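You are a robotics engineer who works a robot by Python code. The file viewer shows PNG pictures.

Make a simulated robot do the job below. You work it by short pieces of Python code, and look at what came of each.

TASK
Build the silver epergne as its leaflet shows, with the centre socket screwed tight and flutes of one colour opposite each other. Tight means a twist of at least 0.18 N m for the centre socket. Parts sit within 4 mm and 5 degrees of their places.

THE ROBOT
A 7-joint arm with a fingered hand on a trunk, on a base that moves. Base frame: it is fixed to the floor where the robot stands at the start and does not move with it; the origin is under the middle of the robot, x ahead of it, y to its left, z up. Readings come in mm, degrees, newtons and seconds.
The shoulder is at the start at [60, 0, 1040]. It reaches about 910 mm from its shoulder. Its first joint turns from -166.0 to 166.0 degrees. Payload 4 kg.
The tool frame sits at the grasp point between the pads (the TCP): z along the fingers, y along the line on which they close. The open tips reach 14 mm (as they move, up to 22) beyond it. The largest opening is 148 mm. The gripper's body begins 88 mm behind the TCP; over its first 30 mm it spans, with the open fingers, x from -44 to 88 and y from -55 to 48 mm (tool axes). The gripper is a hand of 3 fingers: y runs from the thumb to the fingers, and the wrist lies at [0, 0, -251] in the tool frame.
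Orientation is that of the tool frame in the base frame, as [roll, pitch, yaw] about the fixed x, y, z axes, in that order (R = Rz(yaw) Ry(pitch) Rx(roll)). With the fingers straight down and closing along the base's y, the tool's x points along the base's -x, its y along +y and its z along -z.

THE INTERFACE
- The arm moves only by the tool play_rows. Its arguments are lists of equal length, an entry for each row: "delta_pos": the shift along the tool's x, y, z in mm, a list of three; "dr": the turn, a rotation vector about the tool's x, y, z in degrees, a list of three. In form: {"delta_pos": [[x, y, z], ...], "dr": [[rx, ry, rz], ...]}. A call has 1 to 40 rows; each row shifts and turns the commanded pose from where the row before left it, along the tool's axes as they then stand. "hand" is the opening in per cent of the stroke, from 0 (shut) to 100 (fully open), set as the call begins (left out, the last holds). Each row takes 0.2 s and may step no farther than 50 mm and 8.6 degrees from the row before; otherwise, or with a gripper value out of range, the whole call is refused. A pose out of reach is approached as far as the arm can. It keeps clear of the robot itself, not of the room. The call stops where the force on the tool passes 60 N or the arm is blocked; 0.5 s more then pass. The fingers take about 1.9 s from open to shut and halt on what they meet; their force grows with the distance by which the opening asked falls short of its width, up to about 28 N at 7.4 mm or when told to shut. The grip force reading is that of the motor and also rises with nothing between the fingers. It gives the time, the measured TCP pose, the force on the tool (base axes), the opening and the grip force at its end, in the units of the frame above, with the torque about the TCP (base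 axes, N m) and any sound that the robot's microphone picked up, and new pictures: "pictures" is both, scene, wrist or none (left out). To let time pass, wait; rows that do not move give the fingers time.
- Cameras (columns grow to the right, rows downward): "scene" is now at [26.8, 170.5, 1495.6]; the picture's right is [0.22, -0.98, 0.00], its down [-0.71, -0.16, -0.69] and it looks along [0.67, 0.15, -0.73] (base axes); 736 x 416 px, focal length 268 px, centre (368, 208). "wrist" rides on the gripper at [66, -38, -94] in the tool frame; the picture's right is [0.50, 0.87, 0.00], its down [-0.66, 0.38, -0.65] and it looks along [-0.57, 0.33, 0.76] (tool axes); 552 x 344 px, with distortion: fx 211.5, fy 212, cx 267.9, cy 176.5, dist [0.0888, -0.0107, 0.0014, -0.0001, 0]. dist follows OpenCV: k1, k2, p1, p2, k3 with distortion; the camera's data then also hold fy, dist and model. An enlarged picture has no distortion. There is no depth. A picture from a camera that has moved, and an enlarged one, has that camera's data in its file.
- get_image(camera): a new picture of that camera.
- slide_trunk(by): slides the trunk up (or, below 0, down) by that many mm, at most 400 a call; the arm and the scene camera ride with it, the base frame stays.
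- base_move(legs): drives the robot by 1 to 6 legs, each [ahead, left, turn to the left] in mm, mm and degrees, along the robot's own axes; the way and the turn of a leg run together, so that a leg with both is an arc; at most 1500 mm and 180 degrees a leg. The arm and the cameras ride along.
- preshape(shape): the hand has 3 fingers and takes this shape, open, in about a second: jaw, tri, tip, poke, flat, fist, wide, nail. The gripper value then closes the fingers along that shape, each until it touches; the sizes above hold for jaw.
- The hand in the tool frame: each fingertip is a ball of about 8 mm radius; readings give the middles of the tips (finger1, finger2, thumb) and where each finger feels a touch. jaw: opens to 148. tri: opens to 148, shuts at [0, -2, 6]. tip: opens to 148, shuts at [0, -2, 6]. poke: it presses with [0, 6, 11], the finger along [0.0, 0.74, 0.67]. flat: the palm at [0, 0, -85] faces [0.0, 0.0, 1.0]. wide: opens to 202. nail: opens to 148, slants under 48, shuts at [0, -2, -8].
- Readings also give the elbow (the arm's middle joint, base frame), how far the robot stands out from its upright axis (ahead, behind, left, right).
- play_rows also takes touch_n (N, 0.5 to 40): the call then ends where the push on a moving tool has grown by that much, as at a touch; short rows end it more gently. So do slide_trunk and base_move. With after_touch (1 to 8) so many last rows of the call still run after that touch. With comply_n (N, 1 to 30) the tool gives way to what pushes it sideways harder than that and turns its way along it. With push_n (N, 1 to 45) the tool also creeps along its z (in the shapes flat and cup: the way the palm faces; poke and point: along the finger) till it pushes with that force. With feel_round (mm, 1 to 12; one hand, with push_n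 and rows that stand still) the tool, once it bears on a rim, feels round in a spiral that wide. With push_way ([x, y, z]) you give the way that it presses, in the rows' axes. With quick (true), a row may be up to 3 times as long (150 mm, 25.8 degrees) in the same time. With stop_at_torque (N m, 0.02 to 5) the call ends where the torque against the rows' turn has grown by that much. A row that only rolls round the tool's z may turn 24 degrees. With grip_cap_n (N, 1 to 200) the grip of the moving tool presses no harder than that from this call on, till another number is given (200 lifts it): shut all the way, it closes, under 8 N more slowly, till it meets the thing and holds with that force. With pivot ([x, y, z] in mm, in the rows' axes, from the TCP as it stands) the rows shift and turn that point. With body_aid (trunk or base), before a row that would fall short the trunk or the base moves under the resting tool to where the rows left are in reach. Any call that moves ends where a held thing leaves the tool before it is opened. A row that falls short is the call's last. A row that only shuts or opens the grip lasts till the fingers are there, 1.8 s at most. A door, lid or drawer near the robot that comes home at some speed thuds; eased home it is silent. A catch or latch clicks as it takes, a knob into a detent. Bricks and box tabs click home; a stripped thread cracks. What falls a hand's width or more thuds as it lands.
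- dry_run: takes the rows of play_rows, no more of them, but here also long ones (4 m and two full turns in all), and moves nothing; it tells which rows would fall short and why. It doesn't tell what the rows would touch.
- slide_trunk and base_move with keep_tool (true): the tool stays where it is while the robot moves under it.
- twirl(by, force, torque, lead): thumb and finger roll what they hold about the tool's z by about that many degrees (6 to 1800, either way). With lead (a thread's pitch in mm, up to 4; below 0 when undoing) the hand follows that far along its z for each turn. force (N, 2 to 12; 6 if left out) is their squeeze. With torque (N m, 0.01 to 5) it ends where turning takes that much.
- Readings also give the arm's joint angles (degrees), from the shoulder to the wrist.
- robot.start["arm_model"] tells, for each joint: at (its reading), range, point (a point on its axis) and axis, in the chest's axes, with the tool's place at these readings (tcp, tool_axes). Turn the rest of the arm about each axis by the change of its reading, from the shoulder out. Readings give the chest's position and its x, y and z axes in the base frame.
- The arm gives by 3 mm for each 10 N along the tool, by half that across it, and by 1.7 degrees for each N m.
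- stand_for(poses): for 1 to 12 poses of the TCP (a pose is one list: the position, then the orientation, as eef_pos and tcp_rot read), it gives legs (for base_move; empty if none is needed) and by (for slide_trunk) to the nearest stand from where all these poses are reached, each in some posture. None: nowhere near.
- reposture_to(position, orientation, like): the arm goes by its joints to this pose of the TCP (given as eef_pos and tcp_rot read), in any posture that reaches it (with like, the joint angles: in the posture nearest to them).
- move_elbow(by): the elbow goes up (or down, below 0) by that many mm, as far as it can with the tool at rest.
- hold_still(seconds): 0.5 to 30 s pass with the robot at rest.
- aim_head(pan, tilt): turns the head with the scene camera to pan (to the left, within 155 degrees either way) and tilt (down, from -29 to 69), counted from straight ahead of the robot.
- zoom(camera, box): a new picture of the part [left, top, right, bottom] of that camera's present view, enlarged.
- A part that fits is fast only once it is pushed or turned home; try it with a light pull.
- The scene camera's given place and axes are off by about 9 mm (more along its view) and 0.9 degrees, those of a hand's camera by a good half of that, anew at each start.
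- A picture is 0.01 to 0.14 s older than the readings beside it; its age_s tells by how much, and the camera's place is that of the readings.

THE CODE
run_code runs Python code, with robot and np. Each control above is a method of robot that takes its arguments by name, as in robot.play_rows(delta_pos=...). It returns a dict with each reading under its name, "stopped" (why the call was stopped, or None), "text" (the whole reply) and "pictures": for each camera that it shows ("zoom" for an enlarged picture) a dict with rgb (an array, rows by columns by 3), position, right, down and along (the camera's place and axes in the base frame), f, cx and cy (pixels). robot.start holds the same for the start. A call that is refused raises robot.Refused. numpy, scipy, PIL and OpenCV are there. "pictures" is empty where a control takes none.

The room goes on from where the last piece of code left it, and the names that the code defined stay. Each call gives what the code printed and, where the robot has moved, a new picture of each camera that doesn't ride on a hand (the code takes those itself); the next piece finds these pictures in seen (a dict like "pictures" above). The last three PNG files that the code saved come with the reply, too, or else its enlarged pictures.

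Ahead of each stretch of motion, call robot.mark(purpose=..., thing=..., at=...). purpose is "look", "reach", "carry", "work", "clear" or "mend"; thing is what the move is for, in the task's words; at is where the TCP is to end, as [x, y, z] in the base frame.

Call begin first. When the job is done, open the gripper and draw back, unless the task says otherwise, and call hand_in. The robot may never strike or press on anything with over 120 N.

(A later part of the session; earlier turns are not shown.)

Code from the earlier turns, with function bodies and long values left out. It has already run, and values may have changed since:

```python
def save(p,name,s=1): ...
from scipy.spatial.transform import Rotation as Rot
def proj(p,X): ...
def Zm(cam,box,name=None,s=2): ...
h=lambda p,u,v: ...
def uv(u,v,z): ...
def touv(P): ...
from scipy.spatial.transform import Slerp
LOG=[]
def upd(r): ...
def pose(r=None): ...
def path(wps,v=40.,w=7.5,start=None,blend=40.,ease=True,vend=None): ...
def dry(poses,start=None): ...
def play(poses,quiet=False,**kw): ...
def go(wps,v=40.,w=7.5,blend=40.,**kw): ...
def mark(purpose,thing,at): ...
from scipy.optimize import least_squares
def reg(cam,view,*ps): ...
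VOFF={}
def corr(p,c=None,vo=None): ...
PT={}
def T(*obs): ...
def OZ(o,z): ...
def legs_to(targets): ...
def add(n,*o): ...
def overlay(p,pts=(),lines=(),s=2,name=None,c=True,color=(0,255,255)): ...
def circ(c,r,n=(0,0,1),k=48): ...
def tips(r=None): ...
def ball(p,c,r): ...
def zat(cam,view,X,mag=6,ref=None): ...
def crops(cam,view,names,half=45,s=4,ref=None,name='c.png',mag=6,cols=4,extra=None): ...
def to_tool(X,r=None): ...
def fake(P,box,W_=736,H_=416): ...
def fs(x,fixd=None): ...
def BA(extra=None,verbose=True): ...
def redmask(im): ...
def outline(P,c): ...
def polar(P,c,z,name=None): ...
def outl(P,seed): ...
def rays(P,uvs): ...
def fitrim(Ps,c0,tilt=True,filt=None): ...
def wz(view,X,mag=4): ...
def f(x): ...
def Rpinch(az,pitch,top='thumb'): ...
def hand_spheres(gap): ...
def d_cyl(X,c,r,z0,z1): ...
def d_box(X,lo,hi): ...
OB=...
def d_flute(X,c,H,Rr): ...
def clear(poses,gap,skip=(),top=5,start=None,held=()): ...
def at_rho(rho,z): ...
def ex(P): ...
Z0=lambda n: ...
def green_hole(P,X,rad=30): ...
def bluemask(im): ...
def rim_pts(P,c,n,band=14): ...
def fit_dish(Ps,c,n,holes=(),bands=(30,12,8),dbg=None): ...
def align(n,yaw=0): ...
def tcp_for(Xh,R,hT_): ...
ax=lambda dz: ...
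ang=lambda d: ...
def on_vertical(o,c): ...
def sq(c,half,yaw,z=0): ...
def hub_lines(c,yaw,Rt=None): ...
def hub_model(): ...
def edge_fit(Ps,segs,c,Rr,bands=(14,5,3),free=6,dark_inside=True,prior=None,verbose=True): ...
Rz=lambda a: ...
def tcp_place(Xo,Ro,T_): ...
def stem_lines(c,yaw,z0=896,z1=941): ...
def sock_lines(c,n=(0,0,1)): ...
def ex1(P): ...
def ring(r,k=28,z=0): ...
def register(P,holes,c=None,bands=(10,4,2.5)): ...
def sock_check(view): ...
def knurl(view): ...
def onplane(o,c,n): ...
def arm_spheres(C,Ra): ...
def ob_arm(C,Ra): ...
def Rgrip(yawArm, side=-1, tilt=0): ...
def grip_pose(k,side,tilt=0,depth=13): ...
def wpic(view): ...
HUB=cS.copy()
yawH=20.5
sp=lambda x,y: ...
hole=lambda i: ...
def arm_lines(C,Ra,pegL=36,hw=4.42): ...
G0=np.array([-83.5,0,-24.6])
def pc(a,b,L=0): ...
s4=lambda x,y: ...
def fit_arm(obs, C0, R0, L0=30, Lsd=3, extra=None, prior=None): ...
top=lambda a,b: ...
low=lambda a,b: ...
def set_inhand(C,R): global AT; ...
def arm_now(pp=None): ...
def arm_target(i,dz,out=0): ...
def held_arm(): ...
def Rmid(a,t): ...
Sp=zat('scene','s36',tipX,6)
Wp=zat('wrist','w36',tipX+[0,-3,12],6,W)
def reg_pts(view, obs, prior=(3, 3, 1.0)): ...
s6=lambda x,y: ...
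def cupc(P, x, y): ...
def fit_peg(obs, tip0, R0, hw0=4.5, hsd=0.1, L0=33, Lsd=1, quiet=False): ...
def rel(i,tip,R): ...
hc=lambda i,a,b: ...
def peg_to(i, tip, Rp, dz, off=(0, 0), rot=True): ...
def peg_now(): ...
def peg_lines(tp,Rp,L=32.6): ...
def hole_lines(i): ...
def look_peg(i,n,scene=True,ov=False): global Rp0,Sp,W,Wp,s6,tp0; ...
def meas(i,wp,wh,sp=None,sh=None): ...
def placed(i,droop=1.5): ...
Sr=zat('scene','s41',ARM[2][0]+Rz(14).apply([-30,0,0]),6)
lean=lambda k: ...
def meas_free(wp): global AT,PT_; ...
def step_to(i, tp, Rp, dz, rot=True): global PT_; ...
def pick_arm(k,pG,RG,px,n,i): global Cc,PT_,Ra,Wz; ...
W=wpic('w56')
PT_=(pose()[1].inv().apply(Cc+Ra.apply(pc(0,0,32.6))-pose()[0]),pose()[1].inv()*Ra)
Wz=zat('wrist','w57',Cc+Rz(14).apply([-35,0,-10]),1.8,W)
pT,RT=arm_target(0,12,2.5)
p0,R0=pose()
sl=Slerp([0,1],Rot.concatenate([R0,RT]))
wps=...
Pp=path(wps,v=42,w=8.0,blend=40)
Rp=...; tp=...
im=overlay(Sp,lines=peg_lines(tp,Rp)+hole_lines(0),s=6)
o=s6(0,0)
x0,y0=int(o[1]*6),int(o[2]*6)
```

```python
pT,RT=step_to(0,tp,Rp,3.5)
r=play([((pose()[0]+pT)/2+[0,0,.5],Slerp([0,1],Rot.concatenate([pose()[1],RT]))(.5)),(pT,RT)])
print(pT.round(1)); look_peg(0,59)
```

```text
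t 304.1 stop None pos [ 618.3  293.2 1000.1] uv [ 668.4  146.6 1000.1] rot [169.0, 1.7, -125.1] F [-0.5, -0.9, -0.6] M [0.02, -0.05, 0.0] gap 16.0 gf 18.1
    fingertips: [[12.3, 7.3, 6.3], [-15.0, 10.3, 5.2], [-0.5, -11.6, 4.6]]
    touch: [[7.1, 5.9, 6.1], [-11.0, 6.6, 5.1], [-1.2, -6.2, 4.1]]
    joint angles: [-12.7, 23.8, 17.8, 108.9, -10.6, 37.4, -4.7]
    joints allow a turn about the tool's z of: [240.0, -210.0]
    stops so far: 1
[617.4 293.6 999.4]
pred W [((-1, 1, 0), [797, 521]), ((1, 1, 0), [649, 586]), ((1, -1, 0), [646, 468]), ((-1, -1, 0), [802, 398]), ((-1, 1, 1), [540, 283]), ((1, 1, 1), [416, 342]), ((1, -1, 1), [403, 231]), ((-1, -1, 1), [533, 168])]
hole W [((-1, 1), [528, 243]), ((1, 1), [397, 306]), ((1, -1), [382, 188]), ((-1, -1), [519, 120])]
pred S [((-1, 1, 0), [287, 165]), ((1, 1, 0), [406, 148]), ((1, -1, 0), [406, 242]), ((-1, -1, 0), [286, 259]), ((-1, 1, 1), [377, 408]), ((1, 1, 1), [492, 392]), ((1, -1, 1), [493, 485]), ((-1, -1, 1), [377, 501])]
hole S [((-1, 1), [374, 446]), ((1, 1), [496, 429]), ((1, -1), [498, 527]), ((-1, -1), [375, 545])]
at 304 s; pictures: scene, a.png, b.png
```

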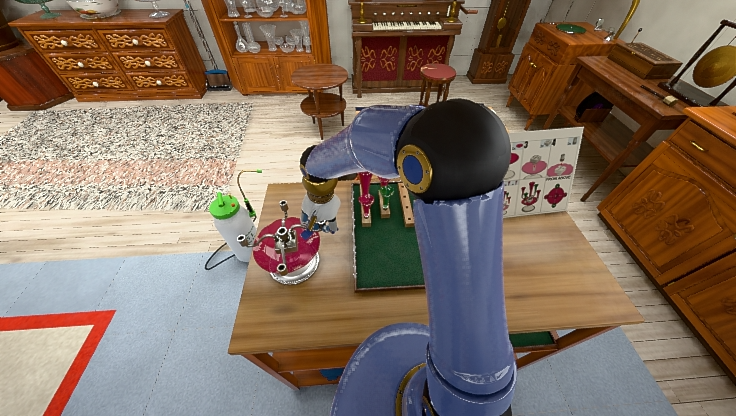

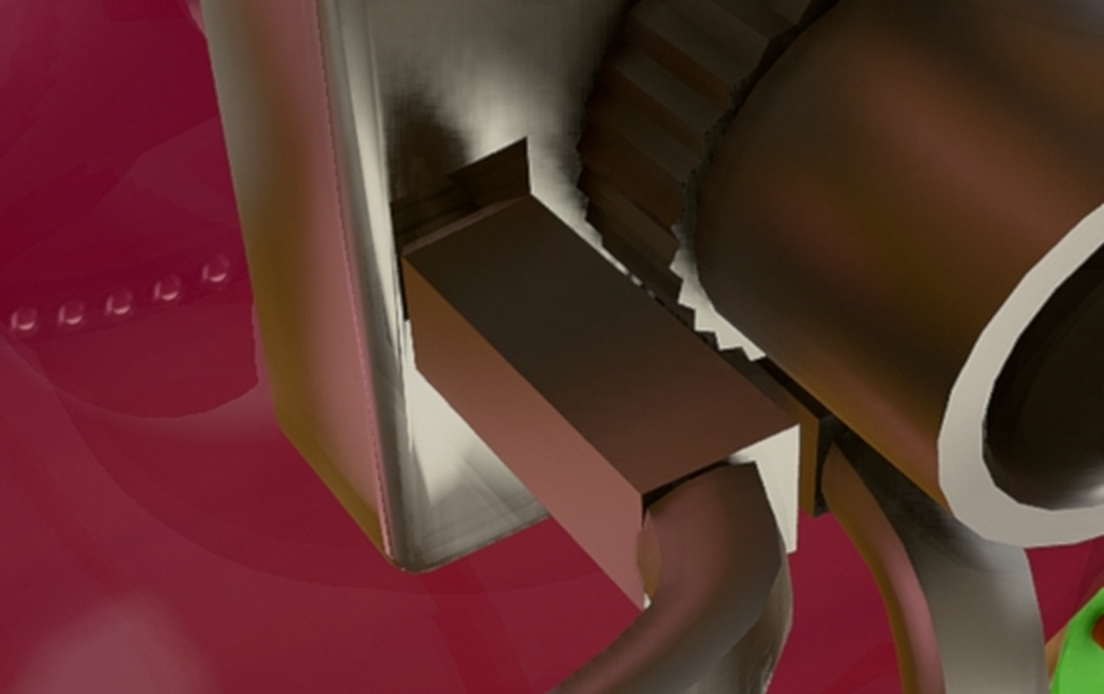

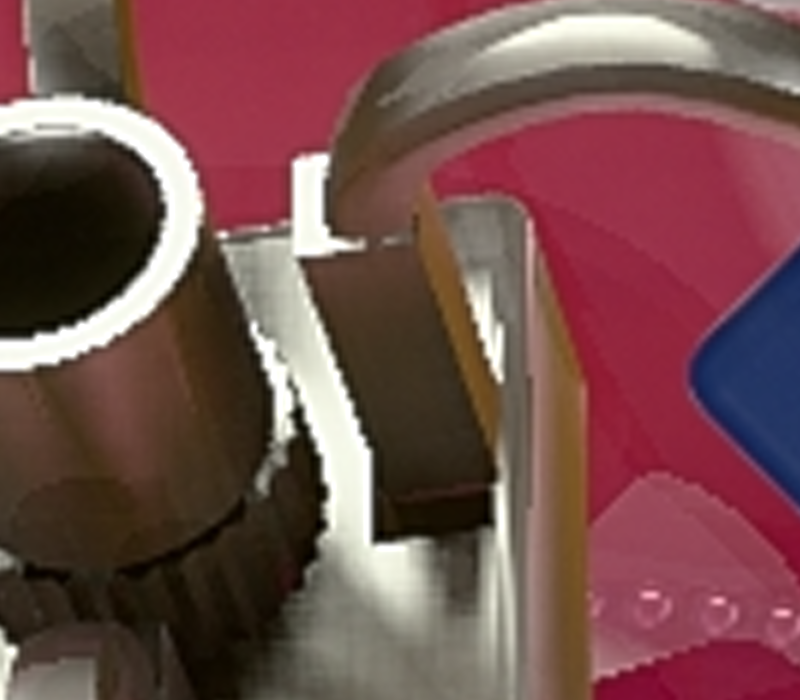

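```python
tp,Rp=meas(0,{(-1,1,0):(796,549),(1,-1,0):(642,495),(-1,-1,0):(800,425),(1,1,1):(415,368),(1,-1,1):(404,258),(-1,-1,1):(533,194)},{(1,-1):(390,203),(-1,-1):(527,136),(1,1):(403,323)},{(-1,1,0):(294,158),(-1,-1,0):(295,256),(1,-1,0):(416,238),(-1,-1,1):(383,499),(1,-1,1):(496,481)},{(-1,-1):(374,542)})
```

```text
w59 off uv [ 0.5 -1.3 -0.1] res [-0.1  0.4 -0.5  0.5  0.6 -1. ]
s59 off uv [ 0.1 -0.3 -0. ] res [0.  0.1]
hw 4.45 L 32.66 sd [0.35, 0.31, 0.55, 0.28, 0.32, 0.51, 0.01, 0.19]
res [-0.3, -0.7, 0.6, -0.2, -0.4, 0.1, 0.7, -0.3, -0.3, -0.7, 0.1, 0.3, 0.5, -0.3, 0.1, -0.9, -0.0, -0.6, 0.4, -1.4, 1.0, -1.1]
tip in hole frame [1.52, 0.96, 4.69] rpy [0.7, 0.06, -0.32]
at 304 s; pictures: none, as the robot has not moved
```

```python
pT,RT=step_to(0,tp,Rp,3.0,rot=False)
r=play([(pT,RT)]+[(pT+[0,0,-d],RT) for d in(1.5,3,5,7.5)],touch_n=2.5)
look_peg(0,60)
```

```text
t 305.6 stop None pos [616.4 293.2 989.7] uv [666.6 147.  989.7] rot [169.0, 1.7, -125.1] F [0.6, 0.4, -1.1] M [0.01, -0.03, -0.01] gap 16.1 gf 18.5
    fingertips: [[12.3, 7.3, 6.3], [-15.0, 10.3, 5.2], [-0.5, -11.6, 4.6]]
    touch: [[6.3, 5.9, 5.4], [-11.2, 6.7, 5.0], [-0.9, -7.3, 5.2]]
    joint angles: [-13.3, 24.7, 17.4, 109.6, -11.1, 35.9, -3.9]
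    joints allow a turn about the tool's z of: [240.0, -210.0]
    stops so far: 1
pred W [((-1, 1, 0), [793, 522]), ((1, 1, 0), [647, 585]), ((1, -1, 0), [644, 472]), ((-1, -1, 0), [798, 404]), ((-1, 1, 1), [541, 280]), ((1, 1, 1), [418, 336]), ((1, -1, 1), [406, 229]), ((-1, -1, 1), [534, 169])]
hole W [((-1, 1), [573, 285]), ((1, 1), [437, 349]), ((1, -1), [424, 232]), ((-1, -1), [567, 164])]
pred S [((-1, 1, 0), [290, 170]), ((1, 1, 0), [408, 154]), ((1, -1, 0), [408, 248]), ((-1, -1, 0), [290, 264]), ((-1, 1, 1), [378, 406]), ((1, 1, 1), [491, 391]), ((1, -1, 1), [492, 483]), ((-1, -1, 1), [377, 499])]
hole S [((-1, 1), [367, 394]), ((1, 1), [489, 377]), ((1, -1), [490, 475]), ((-1, -1), [367, 493])]
at 306 s; pictures: scene, a.png, b.png
```

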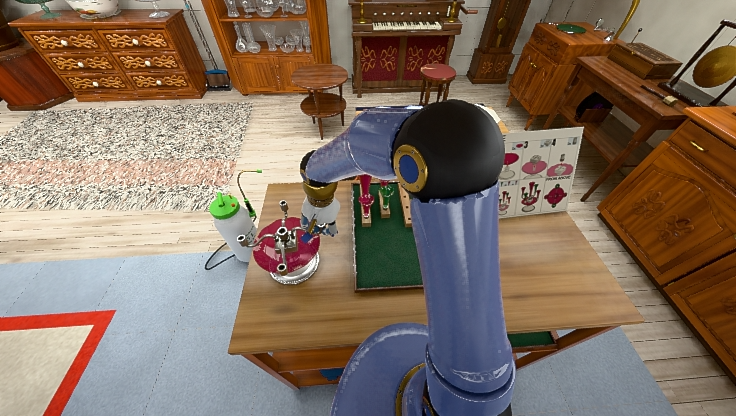

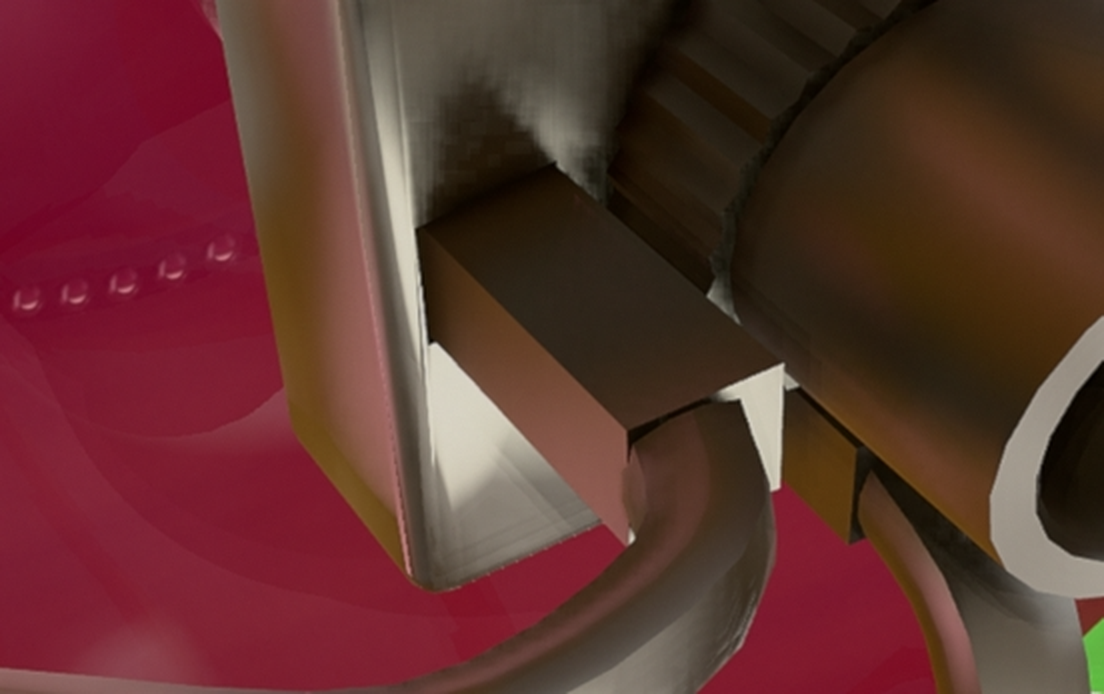

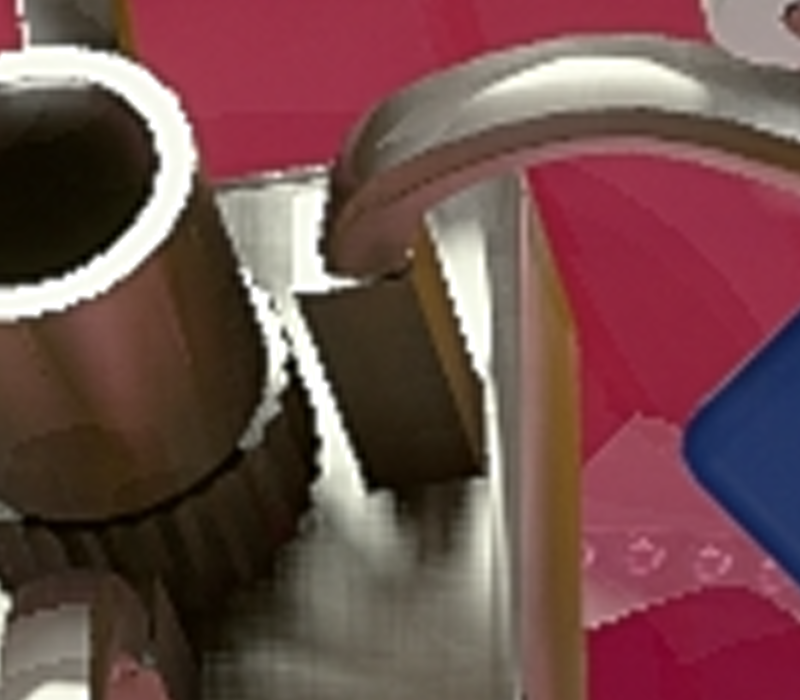

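```python
p,R=pose()
r=play([(p+[0,0,-d],R) for d in(2.5,6,9.5,12,14,15,15.5,15.5)],touch_n=5.0)
print('peg end rel hub top',peg_now()[0][2]-HUB[2])
look_peg(0,61,scene=False)
OB['armP0']=ob_arm(*placed(0))
Sf=zat('scene','s61',uv(830,340,915),6); save(Sf,'b.png',2)
print({k:(touv(v).round(1) if np.ndim(v)==1 else v) for k,v in PT.items()})
```

```text
t 307.8 stop stopped in row 8: the force on the tool changed by as much as was asked; the commanded pose now lies on the row's line, as far along as the tool got pos [619.1 294.4 976.2] uv [669.5 147.6 976.2] rot [168.9, 1.7, -125.1] F [-0.2, 0.8, 0.9] M [0.02, 0.04, 0.01] gap 15.6 gf 17.8
    fingertips: [[12.0, 6.9, 5.1], [-15.0, 10.3, 5.2], [-0.1, -12.2, 5.3]]
    touch: [[6.9, 6.0, 4.8], [-11.0, 7.1, 4.7], [-1.3, -7.0, 5.0]]
    joint angles: [-13.6, 26.1, 16.9, 110.3, -11.8, 33.8, -3.6]
    joints allow a turn about the tool's z of: [240.0, -210.0]
    stops so far: 1
    stopped in row 8: the force on the tool changed by as much as was asked; the commanded pose now lies on the row's line, as far along as the tool got
peg end rel hub top -18.980602079675805
pred W [((-1, 1, 0), [790, 520]), ((1, 1, 0), [645, 583]), ((1, -1, 0), [640, 470]), ((-1, -1, 0), [793, 403]), ((-1, 1, 1), [542, 280]), ((1, 1, 1), [420, 337]), ((1, -1, 1), [407, 230]), ((-1, -1, 1), [534, 170])]
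hole W [((-1, 1), [717, 358]), ((1, 1), [571, 425]), ((1, -1), [563, 304]), ((-1, -1), [717, 232])]
{'hubC': array([814. , 217.2, 874.7]), 'hubN': array([791.9, 217.7, 874.6]), 'hubL': array([814.4, 239.4, 874.6]), 'hubR': array([813.5, 195.1, 874.7]), 'hubF': array([835.9, 216.6, 874.7]), 'sock': array([849.7,  58.2, 865.3]), 'tip': array([559.6, 138.8, 959.9]), 'collar': array([559.4, 138.6, 892.3]), 'trNL': array([747.6, 469.2, 835.3]), 'trNR': array([750.6,  23. , 835.4]), 'trFR': array([1087.1,   25.2,  834.7]), 'tabNL': array([408.9, 498.2, 817.4]), 'fG1': array([795.2, 424.9, 861.2]), 'fBig': array([795.6, 355.2, 861.7]), 'fR1': array([796.6, 285.8, 861.2]), 'legL': array([413.1, 488.4,   0.1]), 'cup1': array([1031.5,  432.6,  883.5]), 'cup2': array([1032.2,  379.8,  883.5]), 'cup3': array([1032.8,  327.3,  883.5]), 'cup4': array([1033.6,  275.4,  883.5]), 'fG2': array([866.2, 321. , 860.6]), 'fR2': array([865.5, 391.1, 861.5]), 'peg4': array([947.7, 267.5, 863.4]), 'peg1': array([947.5, 428. , 861.2]), 'dishH0': array([985.8, 146.8, 831.4]), 'dishH': array([920.4, 164.1, 831.5]), 'hubC_0': array([813.5, 217.3, 876.7]), 'hubN_0': array([791.4, 217.9, 876.7]), 'hubL_0': array([813.9, 239.5, 876.7]), 'hubR_0': array([813.1, 195.3, 876.7]), 'hubF_0': array([835.4, 216.7, 876.7]), 'sock_0': array([850.4,  54. , 866.4]), 'trNL_0': array([747. , 469.3, 837.4]), 'trNR_0': array([750.2,  23.1, 837.3]), 'trFR_0': array([1086.8,   25.5,  836.5]), 'fG1_0': array([795.9, 421.7, 861.2]), 'fBig_0': array([796.3, 351.9, 861.7]), 'fR1_0': array([797.2, 282.3, 861.2]), 'cup1_0': array([1033.7,  427.2,  883.8]), 'cup2_0': array([1034. ,  374.3,  883.8]), 'cup3_0': array([1034.6,  321.7,  883.5]), 'cup4_0': array([1034.8,  268.9,  883.2]), 'fG2_0': array([867. , 318. , 860.6]), 'fR2_0':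 array([866.2, 387.8, 861.5]), 'peg4_0': array([947.2, 267.8, 865.4]), 'peg1_0': array([946.9, 428. , 863.3]), 'dishH0_0': array([985.5, 147.2, 833. ]), 'dishH_0': array([959.3, 153. , 836.9]), 'dishH2': array([919.5, 164.3, 832.8]), 'hub': array([772.8, 228. , 875.5]), 'sockB': array([849.1,  58.4, 866.4]), 'hubB': array([771.5, 228.3, 876.7])}
at 308 s; pictures: scene, a.png, b.png
```

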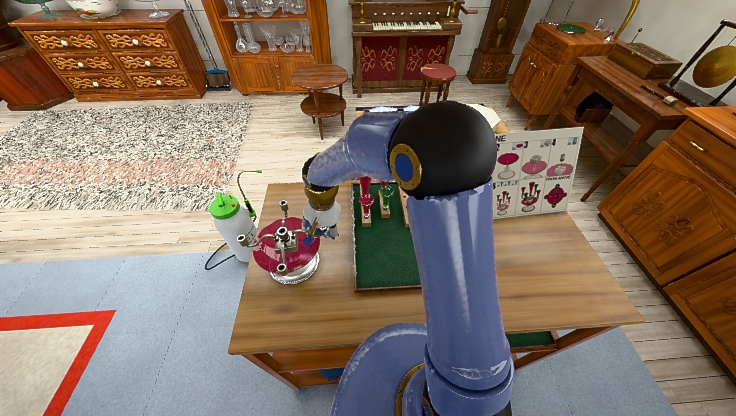

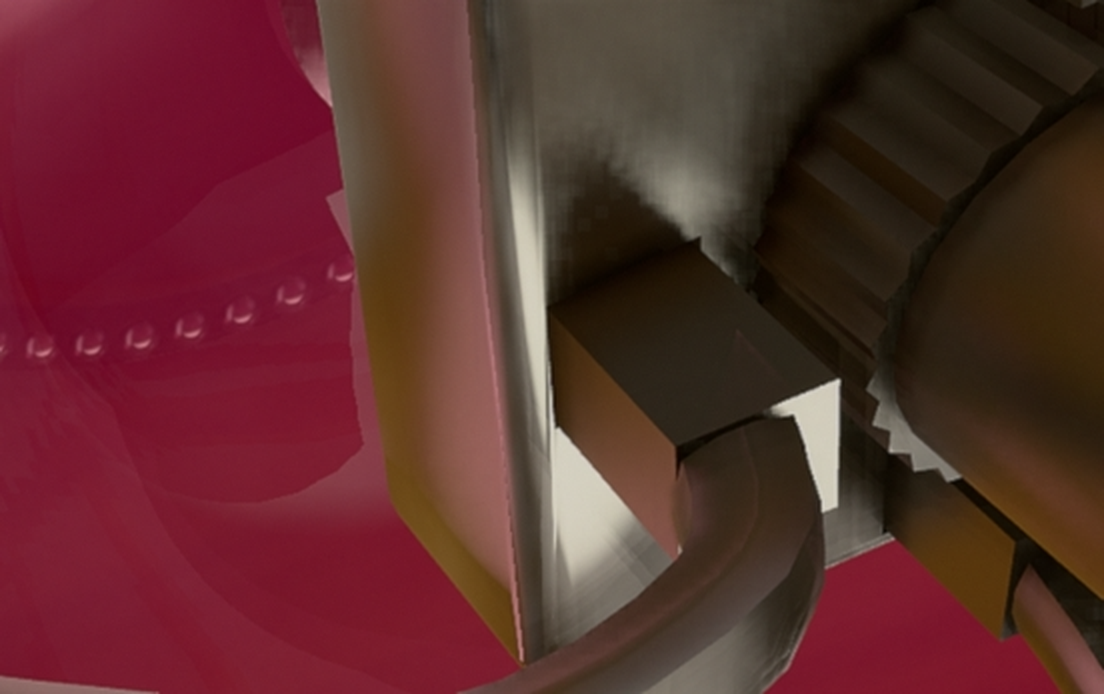

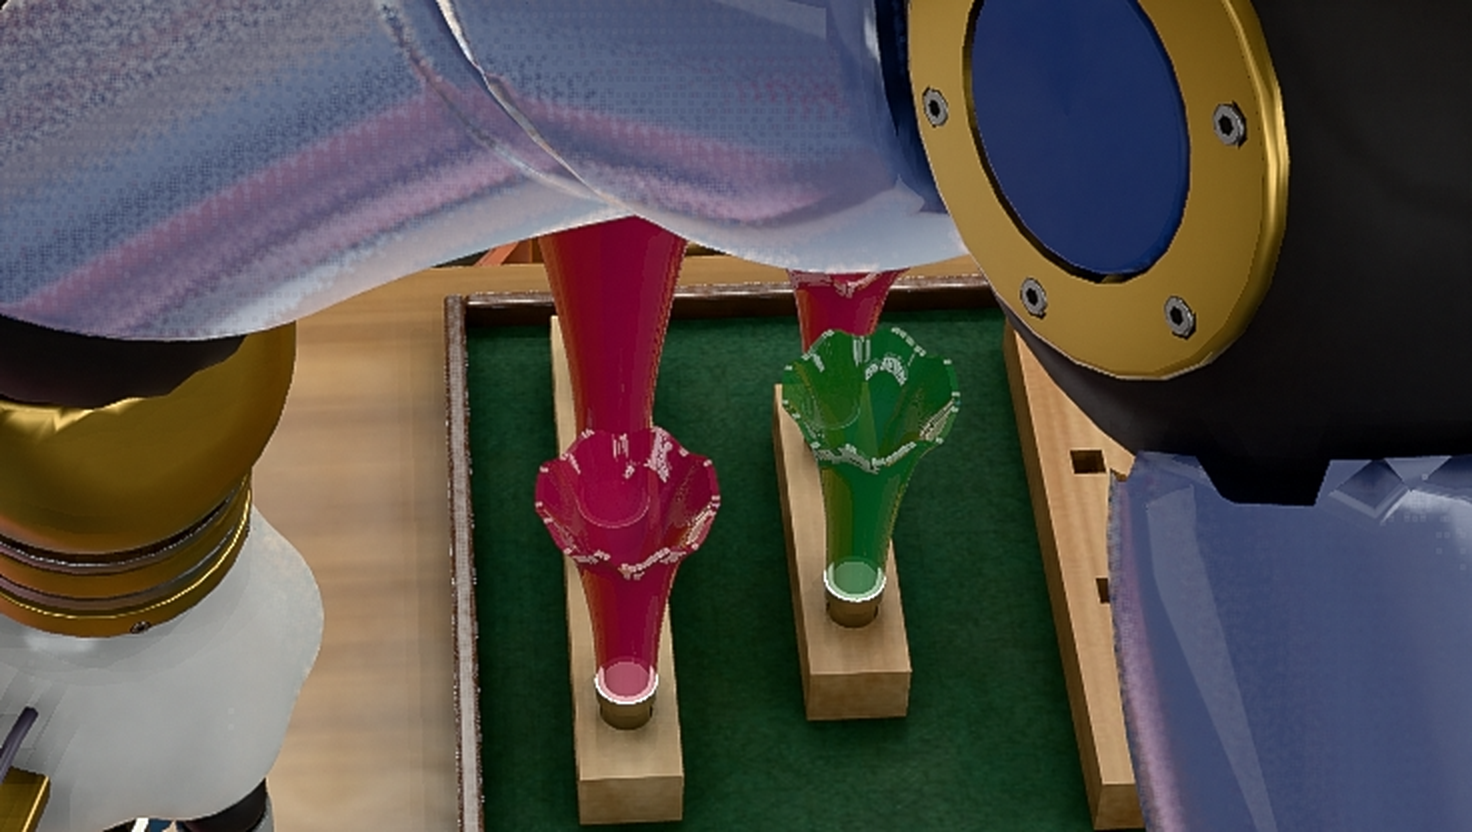

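```python
look_peg(0,61,scene=True)
```

```text
pred W [((-1, 1, 0), [790, 520]), ((1, 1, 0), [645, 583]), ((1, -1, 0), [640, 470]), ((-1, -1, 0), [793, 403]), ((-1, 1, 1), [542, 280]), ((1, 1, 1), [420, 337]), ((1, -1, 1), [407, 230]), ((-1, -1, 1), [534, 170])]
hole W [((-1, 1), [717, 358]), ((1, 1), [571, 425]), ((1, -1), [563, 304]), ((-1, -1), [717, 232])]
pred S [((-1, 1, 0), [293, 174]), ((1, 1, 0), [409, 159]), ((1, -1, 0), [410, 252]), ((-1, -1, 0), [293, 268]), ((-1, 1, 1), [376, 404]), ((1, 1, 1), [488, 389]), ((1, -1, 1), [490, 480]), ((-1, -1, 1), [377, 496])]
hole S [((-1, 1), [295, 306]), ((1, 1), [417, 288]), ((1, -1), [418, 386]), ((-1, -1), [295, 404])]
at 308 s; pictures: a.png, b.png
```

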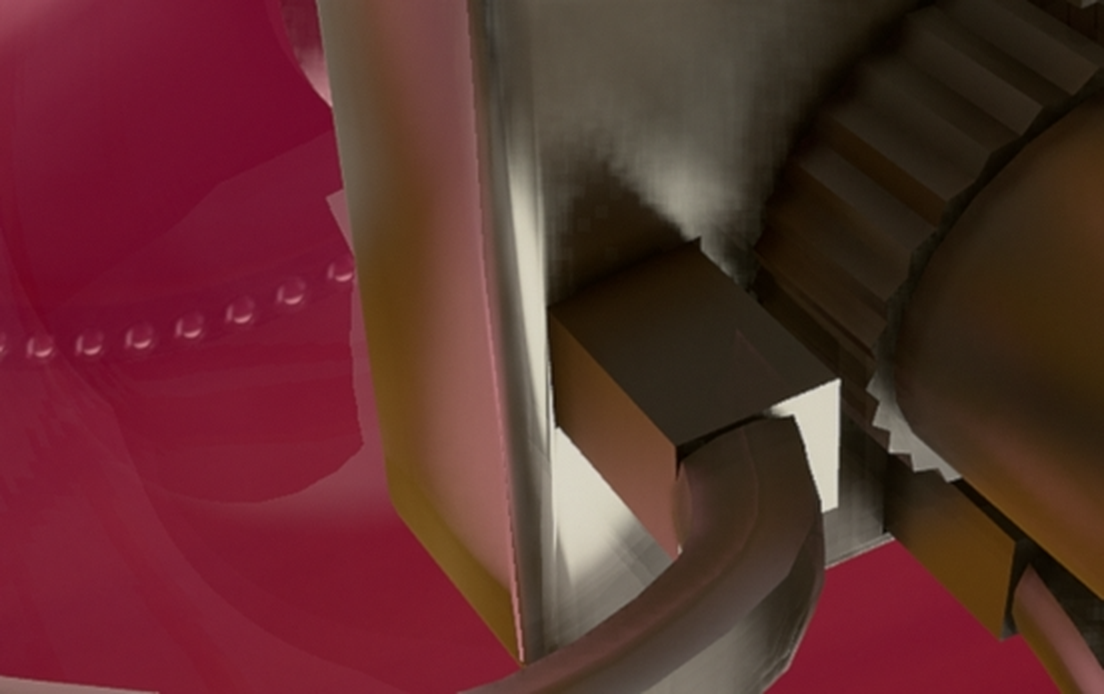

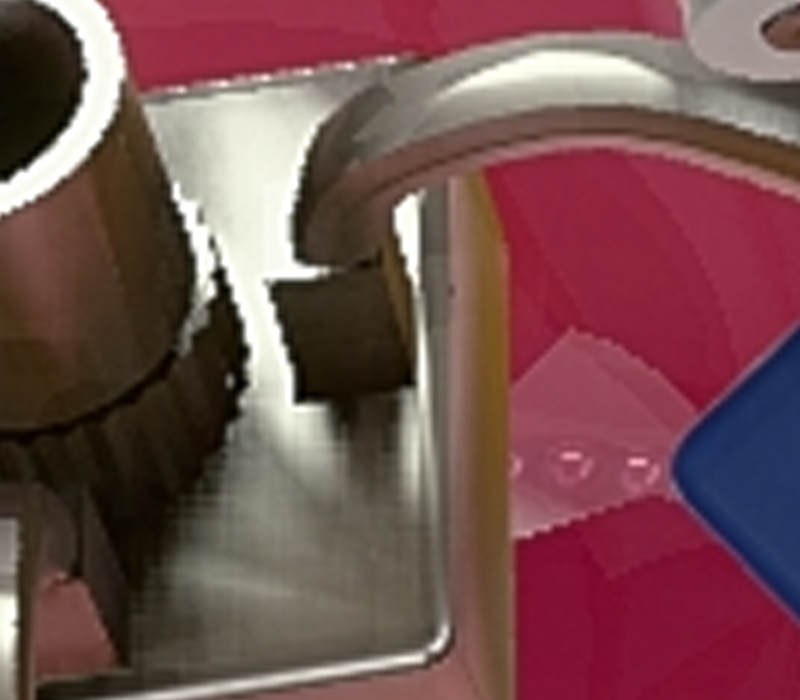

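```python
tp,Rp=meas(0,{(-1,1,0):(836,508),(1,-1,0):(677,450),(-1,-1,0):(839,378)},{(1,-1):(549,306),(-1,-1):(700,237),(1,1):(556,427)},{(-1,-1,0):(265,283),(1,-1,0):(382,263)},{(-1,-1):(293,404),(1,-1):(415,384)})
top_=tp+Rp.apply([0,0,32.6]); print('peg top in hole frame',Rz(yawH).inv().apply(top_-hole(0)).round(2))
print('TCP in hole frame now',Rz(yawH).inv().apply(pose()[0]+VOFF['w61'][:3]-hole(0)).round(1),' in-hand at mouth',PT_[1].inv().apply(-PT_[0]).round(1))
for r_ in LOG[-3:]: print(r_['wrist_force'],r_['moment'],r_['eef_pos'])
```

```text
w61 off uv [-0.9  0.1  0.1] res [-0.6  0.5  0.5 -0.7  0.2  0.4]
s61 off uv [ 0.2 -0.1 -0. ] res [-0.1 -0.3  0.1  0.3]
hw 4.44 L 32.6 sd [1.12, 1.15, 0.74, 1.77, 1.35, 0.69, 0.01, 0.2]
res [0.2, -0.3, 0.4, -0.4, -0.5, 0.4, 0.3, -0.7, 0.4, 0.1]
tip in hole frame [1.62, 0.61, -14.08] rpy [3.72, -0.2, -0.64]
peg top in hole frame [ 1.5 -1.5 18.4]
TCP in hole frame now [87.  -5.3 27.4]  in-hand at mouth [85.6 -7.6 46.6]
[-0.5, -0.9, -0.6] [0.02, -0.05, 0.0] [618.3, 293.2, 1000.1]
[0.6, 0.4, -1.1] [0.01, -0.03, -0.01] [616.4, 293.2, 989.7]
[-0.2, 0.8, 0.9] [0.02, 0.04, 0.01] [619.1, 294.4, 976.2]
at 308 s; pictures: none, as the robot has not moved
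```

```python
Cc=tp-Rp.apply(pc(0,0,32.6)); Ra=Rp
Wc=zat('wrist','w61',pose()[0]+[0,0,9],6,W); save(Wc,'a.png',2)
Sc=zat('scene','s61',pose()[0]+Rz(yawH).apply([-40,0,0]),6); save(Sc,'b.png',2)
```

```text
at 308 s; pictures: a.png, b.png
```

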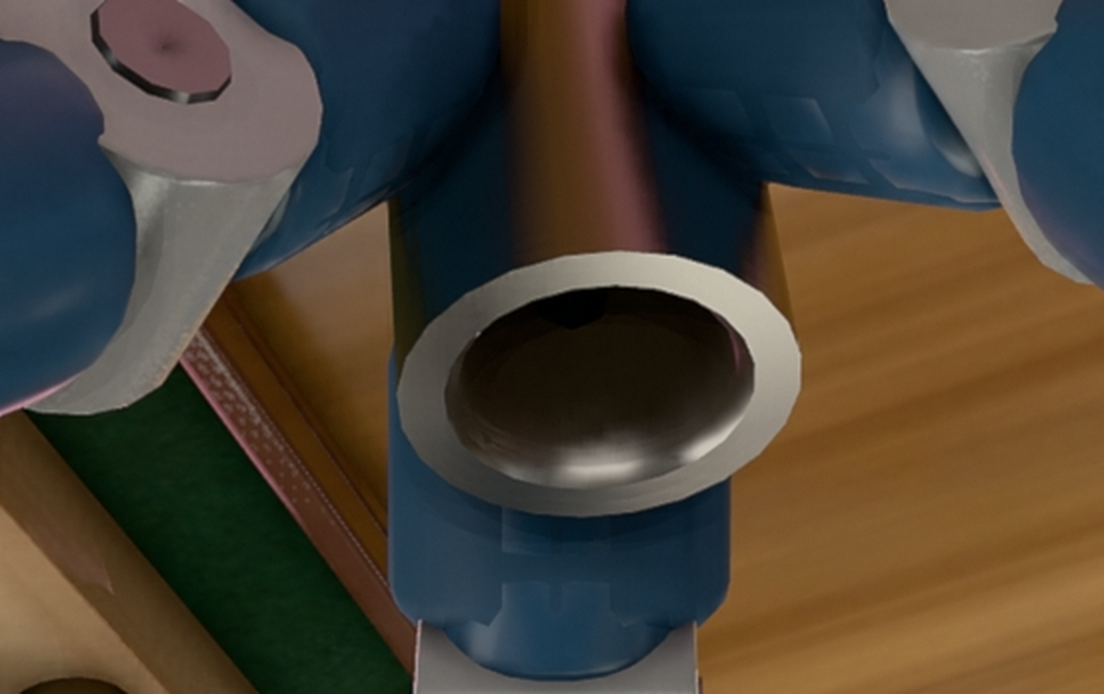

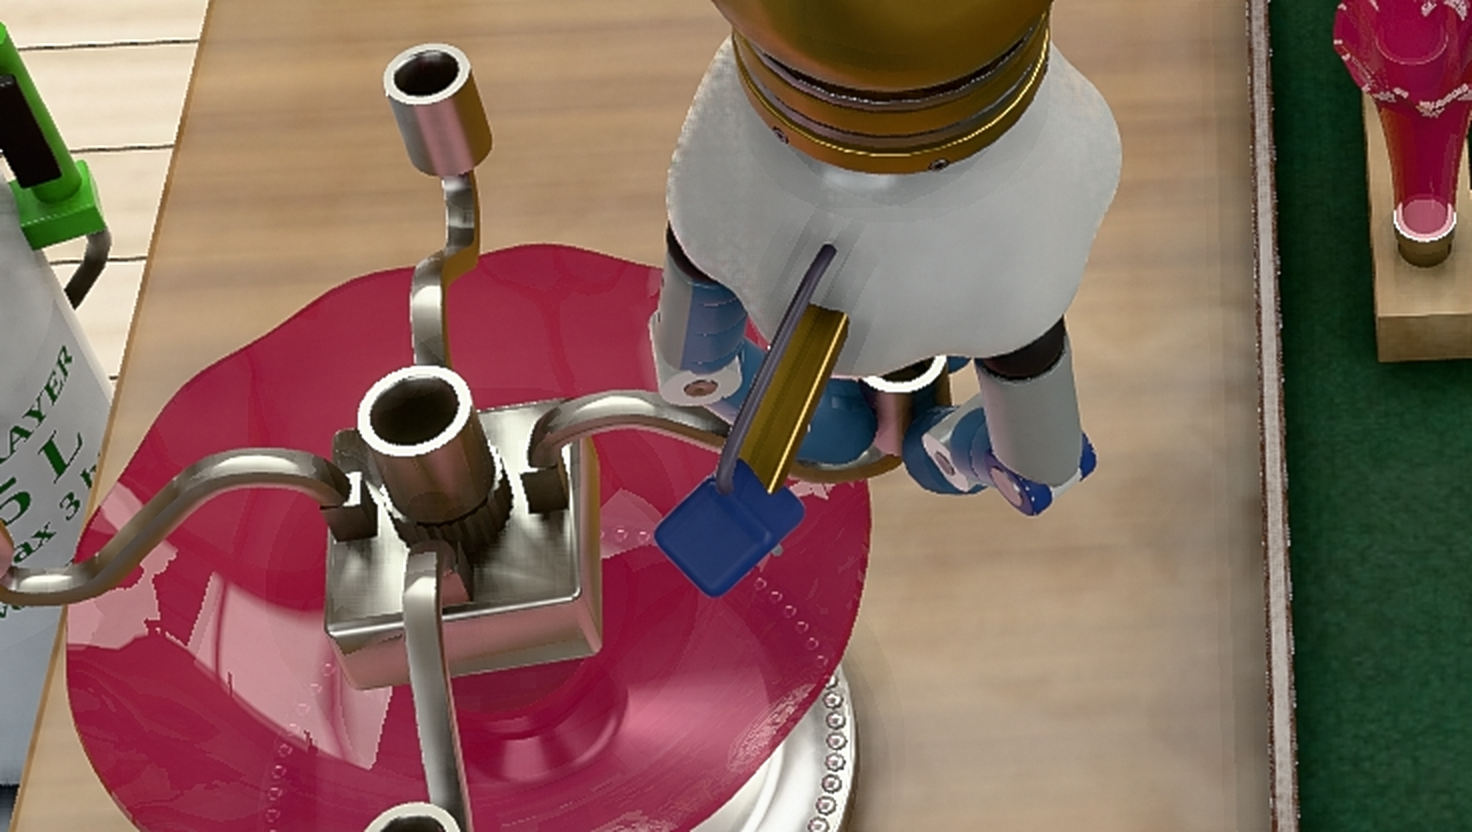

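```python
oW=[(*h(Wp,836,508),1.,top(-1,1)),(*h(Wp,677,450),1.,top(1,-1)),(*h(Wp,839,378),1.,top(-1,-1)),cupc(Wc,599,384)]
oS=[(*s6(265,283),.8,top(-1,-1)),(*s6(382,263),.8,top(1,-1))]
def f(x):
    R=Rz(yawH)*Rot.from_euler('xyz',x[3:6],degrees=True); Gt=hole(0)+Rz(yawH).apply(x[:3]); out=[]
    for p,u,v,sig,m in oW+oS:
        X=m(0); X=X-G0 if np.any(X) else np.array([x[6],0,x[7]])
        out+=list((proj(corr(p),Gt+R.apply(X))[0]-[u,v])/sig)
    ax=R.apply([0,0,-1]); mouth=Rz(yawH).inv().apply(Gt+ax*x[2]/-ax[2]-hole(0)); end=Rz(yawH).inv().apply(Gt+ax*32.6-hole(0))
    return np.r_[out,mouth[:2]/.25,end[:2]/.35,(x[6]-84.3)/.7,(x[7]-24.6)/.7]
s=least_squares(f,[0,0,16,0,0,0,84.3,24.6]); print(s.x.round(2),np.sqrt(np.diag(np.linalg.inv(s.jac.T@s.jac))).round(2),s.fun.round(1))
```

```text
[ 1.2 -1.  17.8  2.4  2.8 -0.3 84.4 24.2] [0.1 0.2 0.3 0.6 0.4 0.5 0.4 0.6] [ 0.1 -0.7 -0.2 -1.3  0.1  1.5  0.2  0.2 -0.2 -1.2 -0.   0.2  1.3 -0.9 -1.1  1.1  0.2 -0.5]
at 308 s; pictures: none, as the robot has not moved
```

```python
p,R=pose(); piv=hole(0)+[0,0,-5]-VOFF['w61'][:3]
Rc=Rz(yawH)*Rot.from_euler('xyz',[-1.8,-3.0,0],degrees=True)*Rz(yawH).inv()
def rotp(t,dz):
    Q=Rot.from_rotvec(Rc.as_rotvec()*t); return (piv+Q.apply(p-piv)+[0,0,dz],Q*R)
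Pp=[rotp(.5,-.3),rotp(1,-1),rotp(1,-2.5),rotp(1,-4.2),rotp(1,-5.6),rotp(1,-6.2),rotp(1,-6.2)]
print([touv(a).round(1).tolist() for a,b in Pp])
mark('mend','arm',Pp[-1][0])
r=play(Pp,touch_n=6)
look_peg(0,62)
```

```text
[[668.5, 148.0, 978.2], [667.5, 148.4, 979.9], [667.5, 148.4, 978.4], [667.5, 148.4, 976.7], [667.5, 148.4, 975.3], [667.5, 148.4, 974.7], [667.5, 148.4, 974.7]]
t 309.7 stop None pos [615.3 294.3 975.3] uv [665.7 148.3 975.3] rot [171.8, 3.1, -124.7] F [1.0, 0.3, 0.1] M [0.02, -0.02, 0.0] gap 15.5 gf 18.0
    fingertips: [[12.0, 6.9, 5.1], [-15.0, 10.3, 5.2], [-0.1, -12.2, 5.3]]
    touch: [[6.8, 6.3, 5.0], [-11.3, 7.1, 5.1], [-0.3, -7.2, 6.2]]
    joint angles: [-16.4, 27.6, 15.5, 107.2, -13.8, 38.2, -1.3]
    joints allow a turn about the tool's z of: [230.0, -210.0]
    stops so far: 1
pred W [((-1, 1, 0), [802, 519]), ((1, 1, 0), [656, 582]), ((1, -1, 0), [651, 468]), ((-1, -1, 0), [804, 400]), ((-1, 1, 1), [551, 282]), ((1, 1, 1), [429, 339]), ((1, -1, 1), [415, 231]), ((-1, -1, 1), [543, 170])]
hole W [((-1, 1), [735, 416]), ((1, 1), [581, 480]), ((1, -1), [571, 355]), ((-1, -1), [733, 286])]
pred S [((-1, 1, 0), [273, 172]), ((1, 1, 0), [387, 153]), ((1, -1, 0), [388, 244]), ((-1, -1, 0), [273, 264]), ((-1, 1, 1), [377, 406]), ((1, 1, 1), [487, 386]), ((1, -1, 1), [488, 477]), ((-1, -1, 1), [377, 496])]
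hole S [((-1, 1), [297, 260]), ((1, 1), [419, 243]), ((1, -1), [420, 341]), ((-1, -1), [297, 359])]
at 310 s; pictures: scene, a.png, b.png
```

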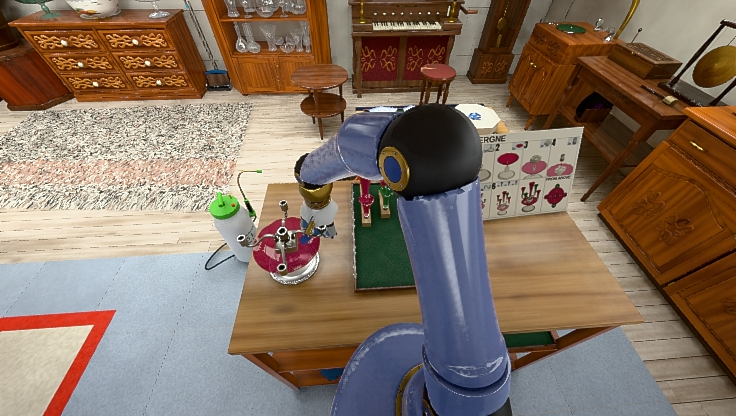

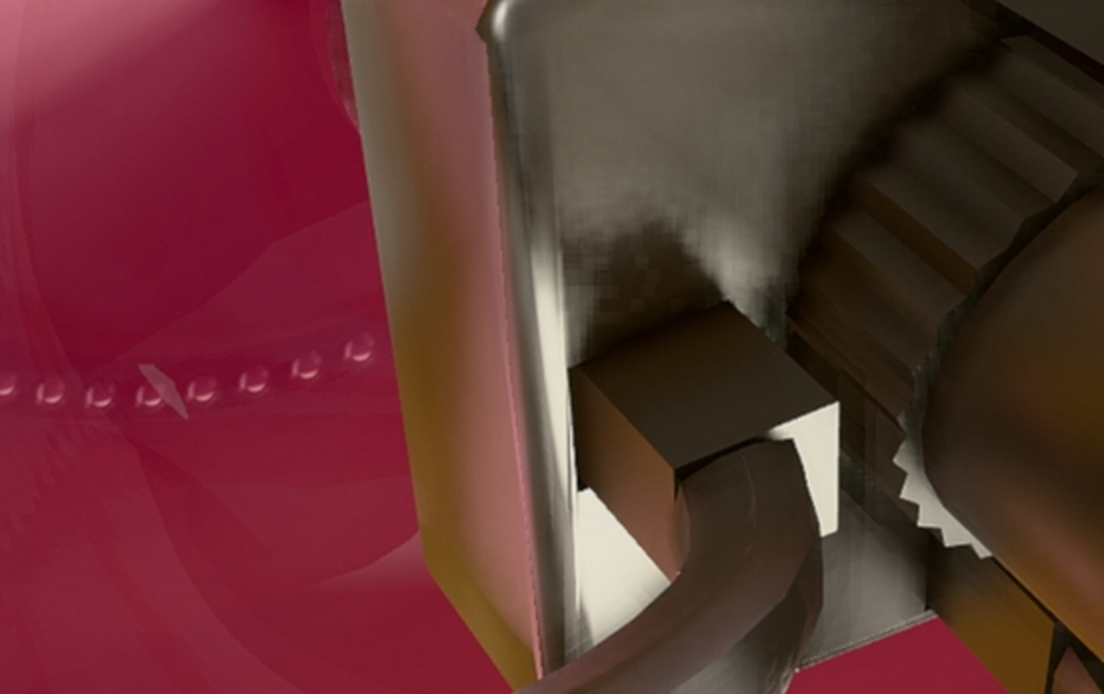

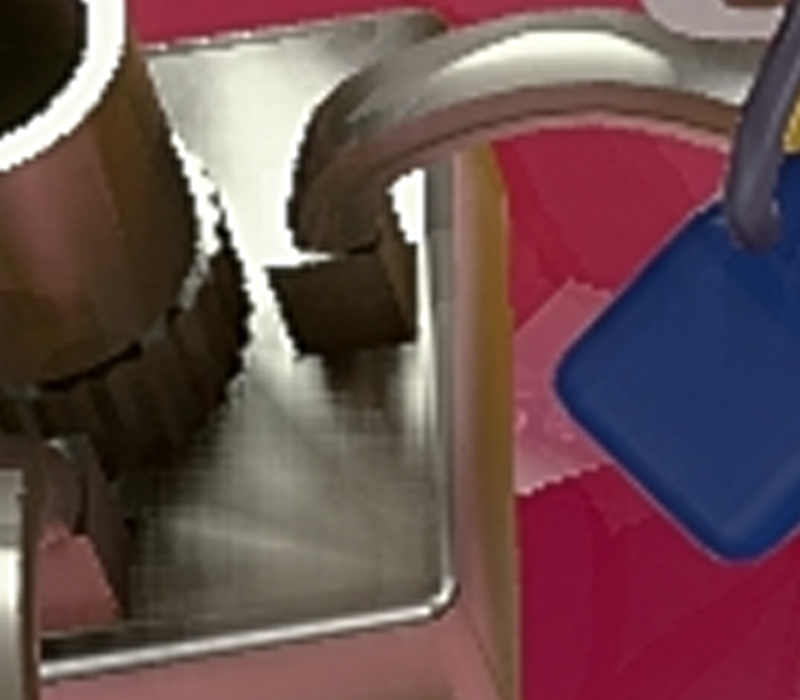

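```python
def prof_small(t): return 8.0+3.0*t+ (25-11)*t**3.6
def prof_big(t): return 10+10*t+(33.7-20)*t**4
def flute_lines(c,H,fn,ts=(0,.25,.5,.65,.8,.9,1)): return [circ(np.array(c)+[0,0,H*t],fn(t)) for t in ts]
L_=flute_lines(PT['fR1'],79,prof_small)+flute_lines(PT['fG2'],79,prof_small)
im=overlay(Sf,lines=L_,s=4); save(im[600:1660,1000:2000],'a.png',1)
L_=flute_lines(PT['fBig'],154.5,prof_big)
im=overlay(Sr,lines=L_+flute_lines(PT['fR2'],79,prof_small),s=4); save(im[100:1300,0:900],'b.png',1)
Lz=Zm('scene',[540,165,590,215],'c.png',2)
```

```text
at 310 s; pictures: a.png, b.png, c.png
```

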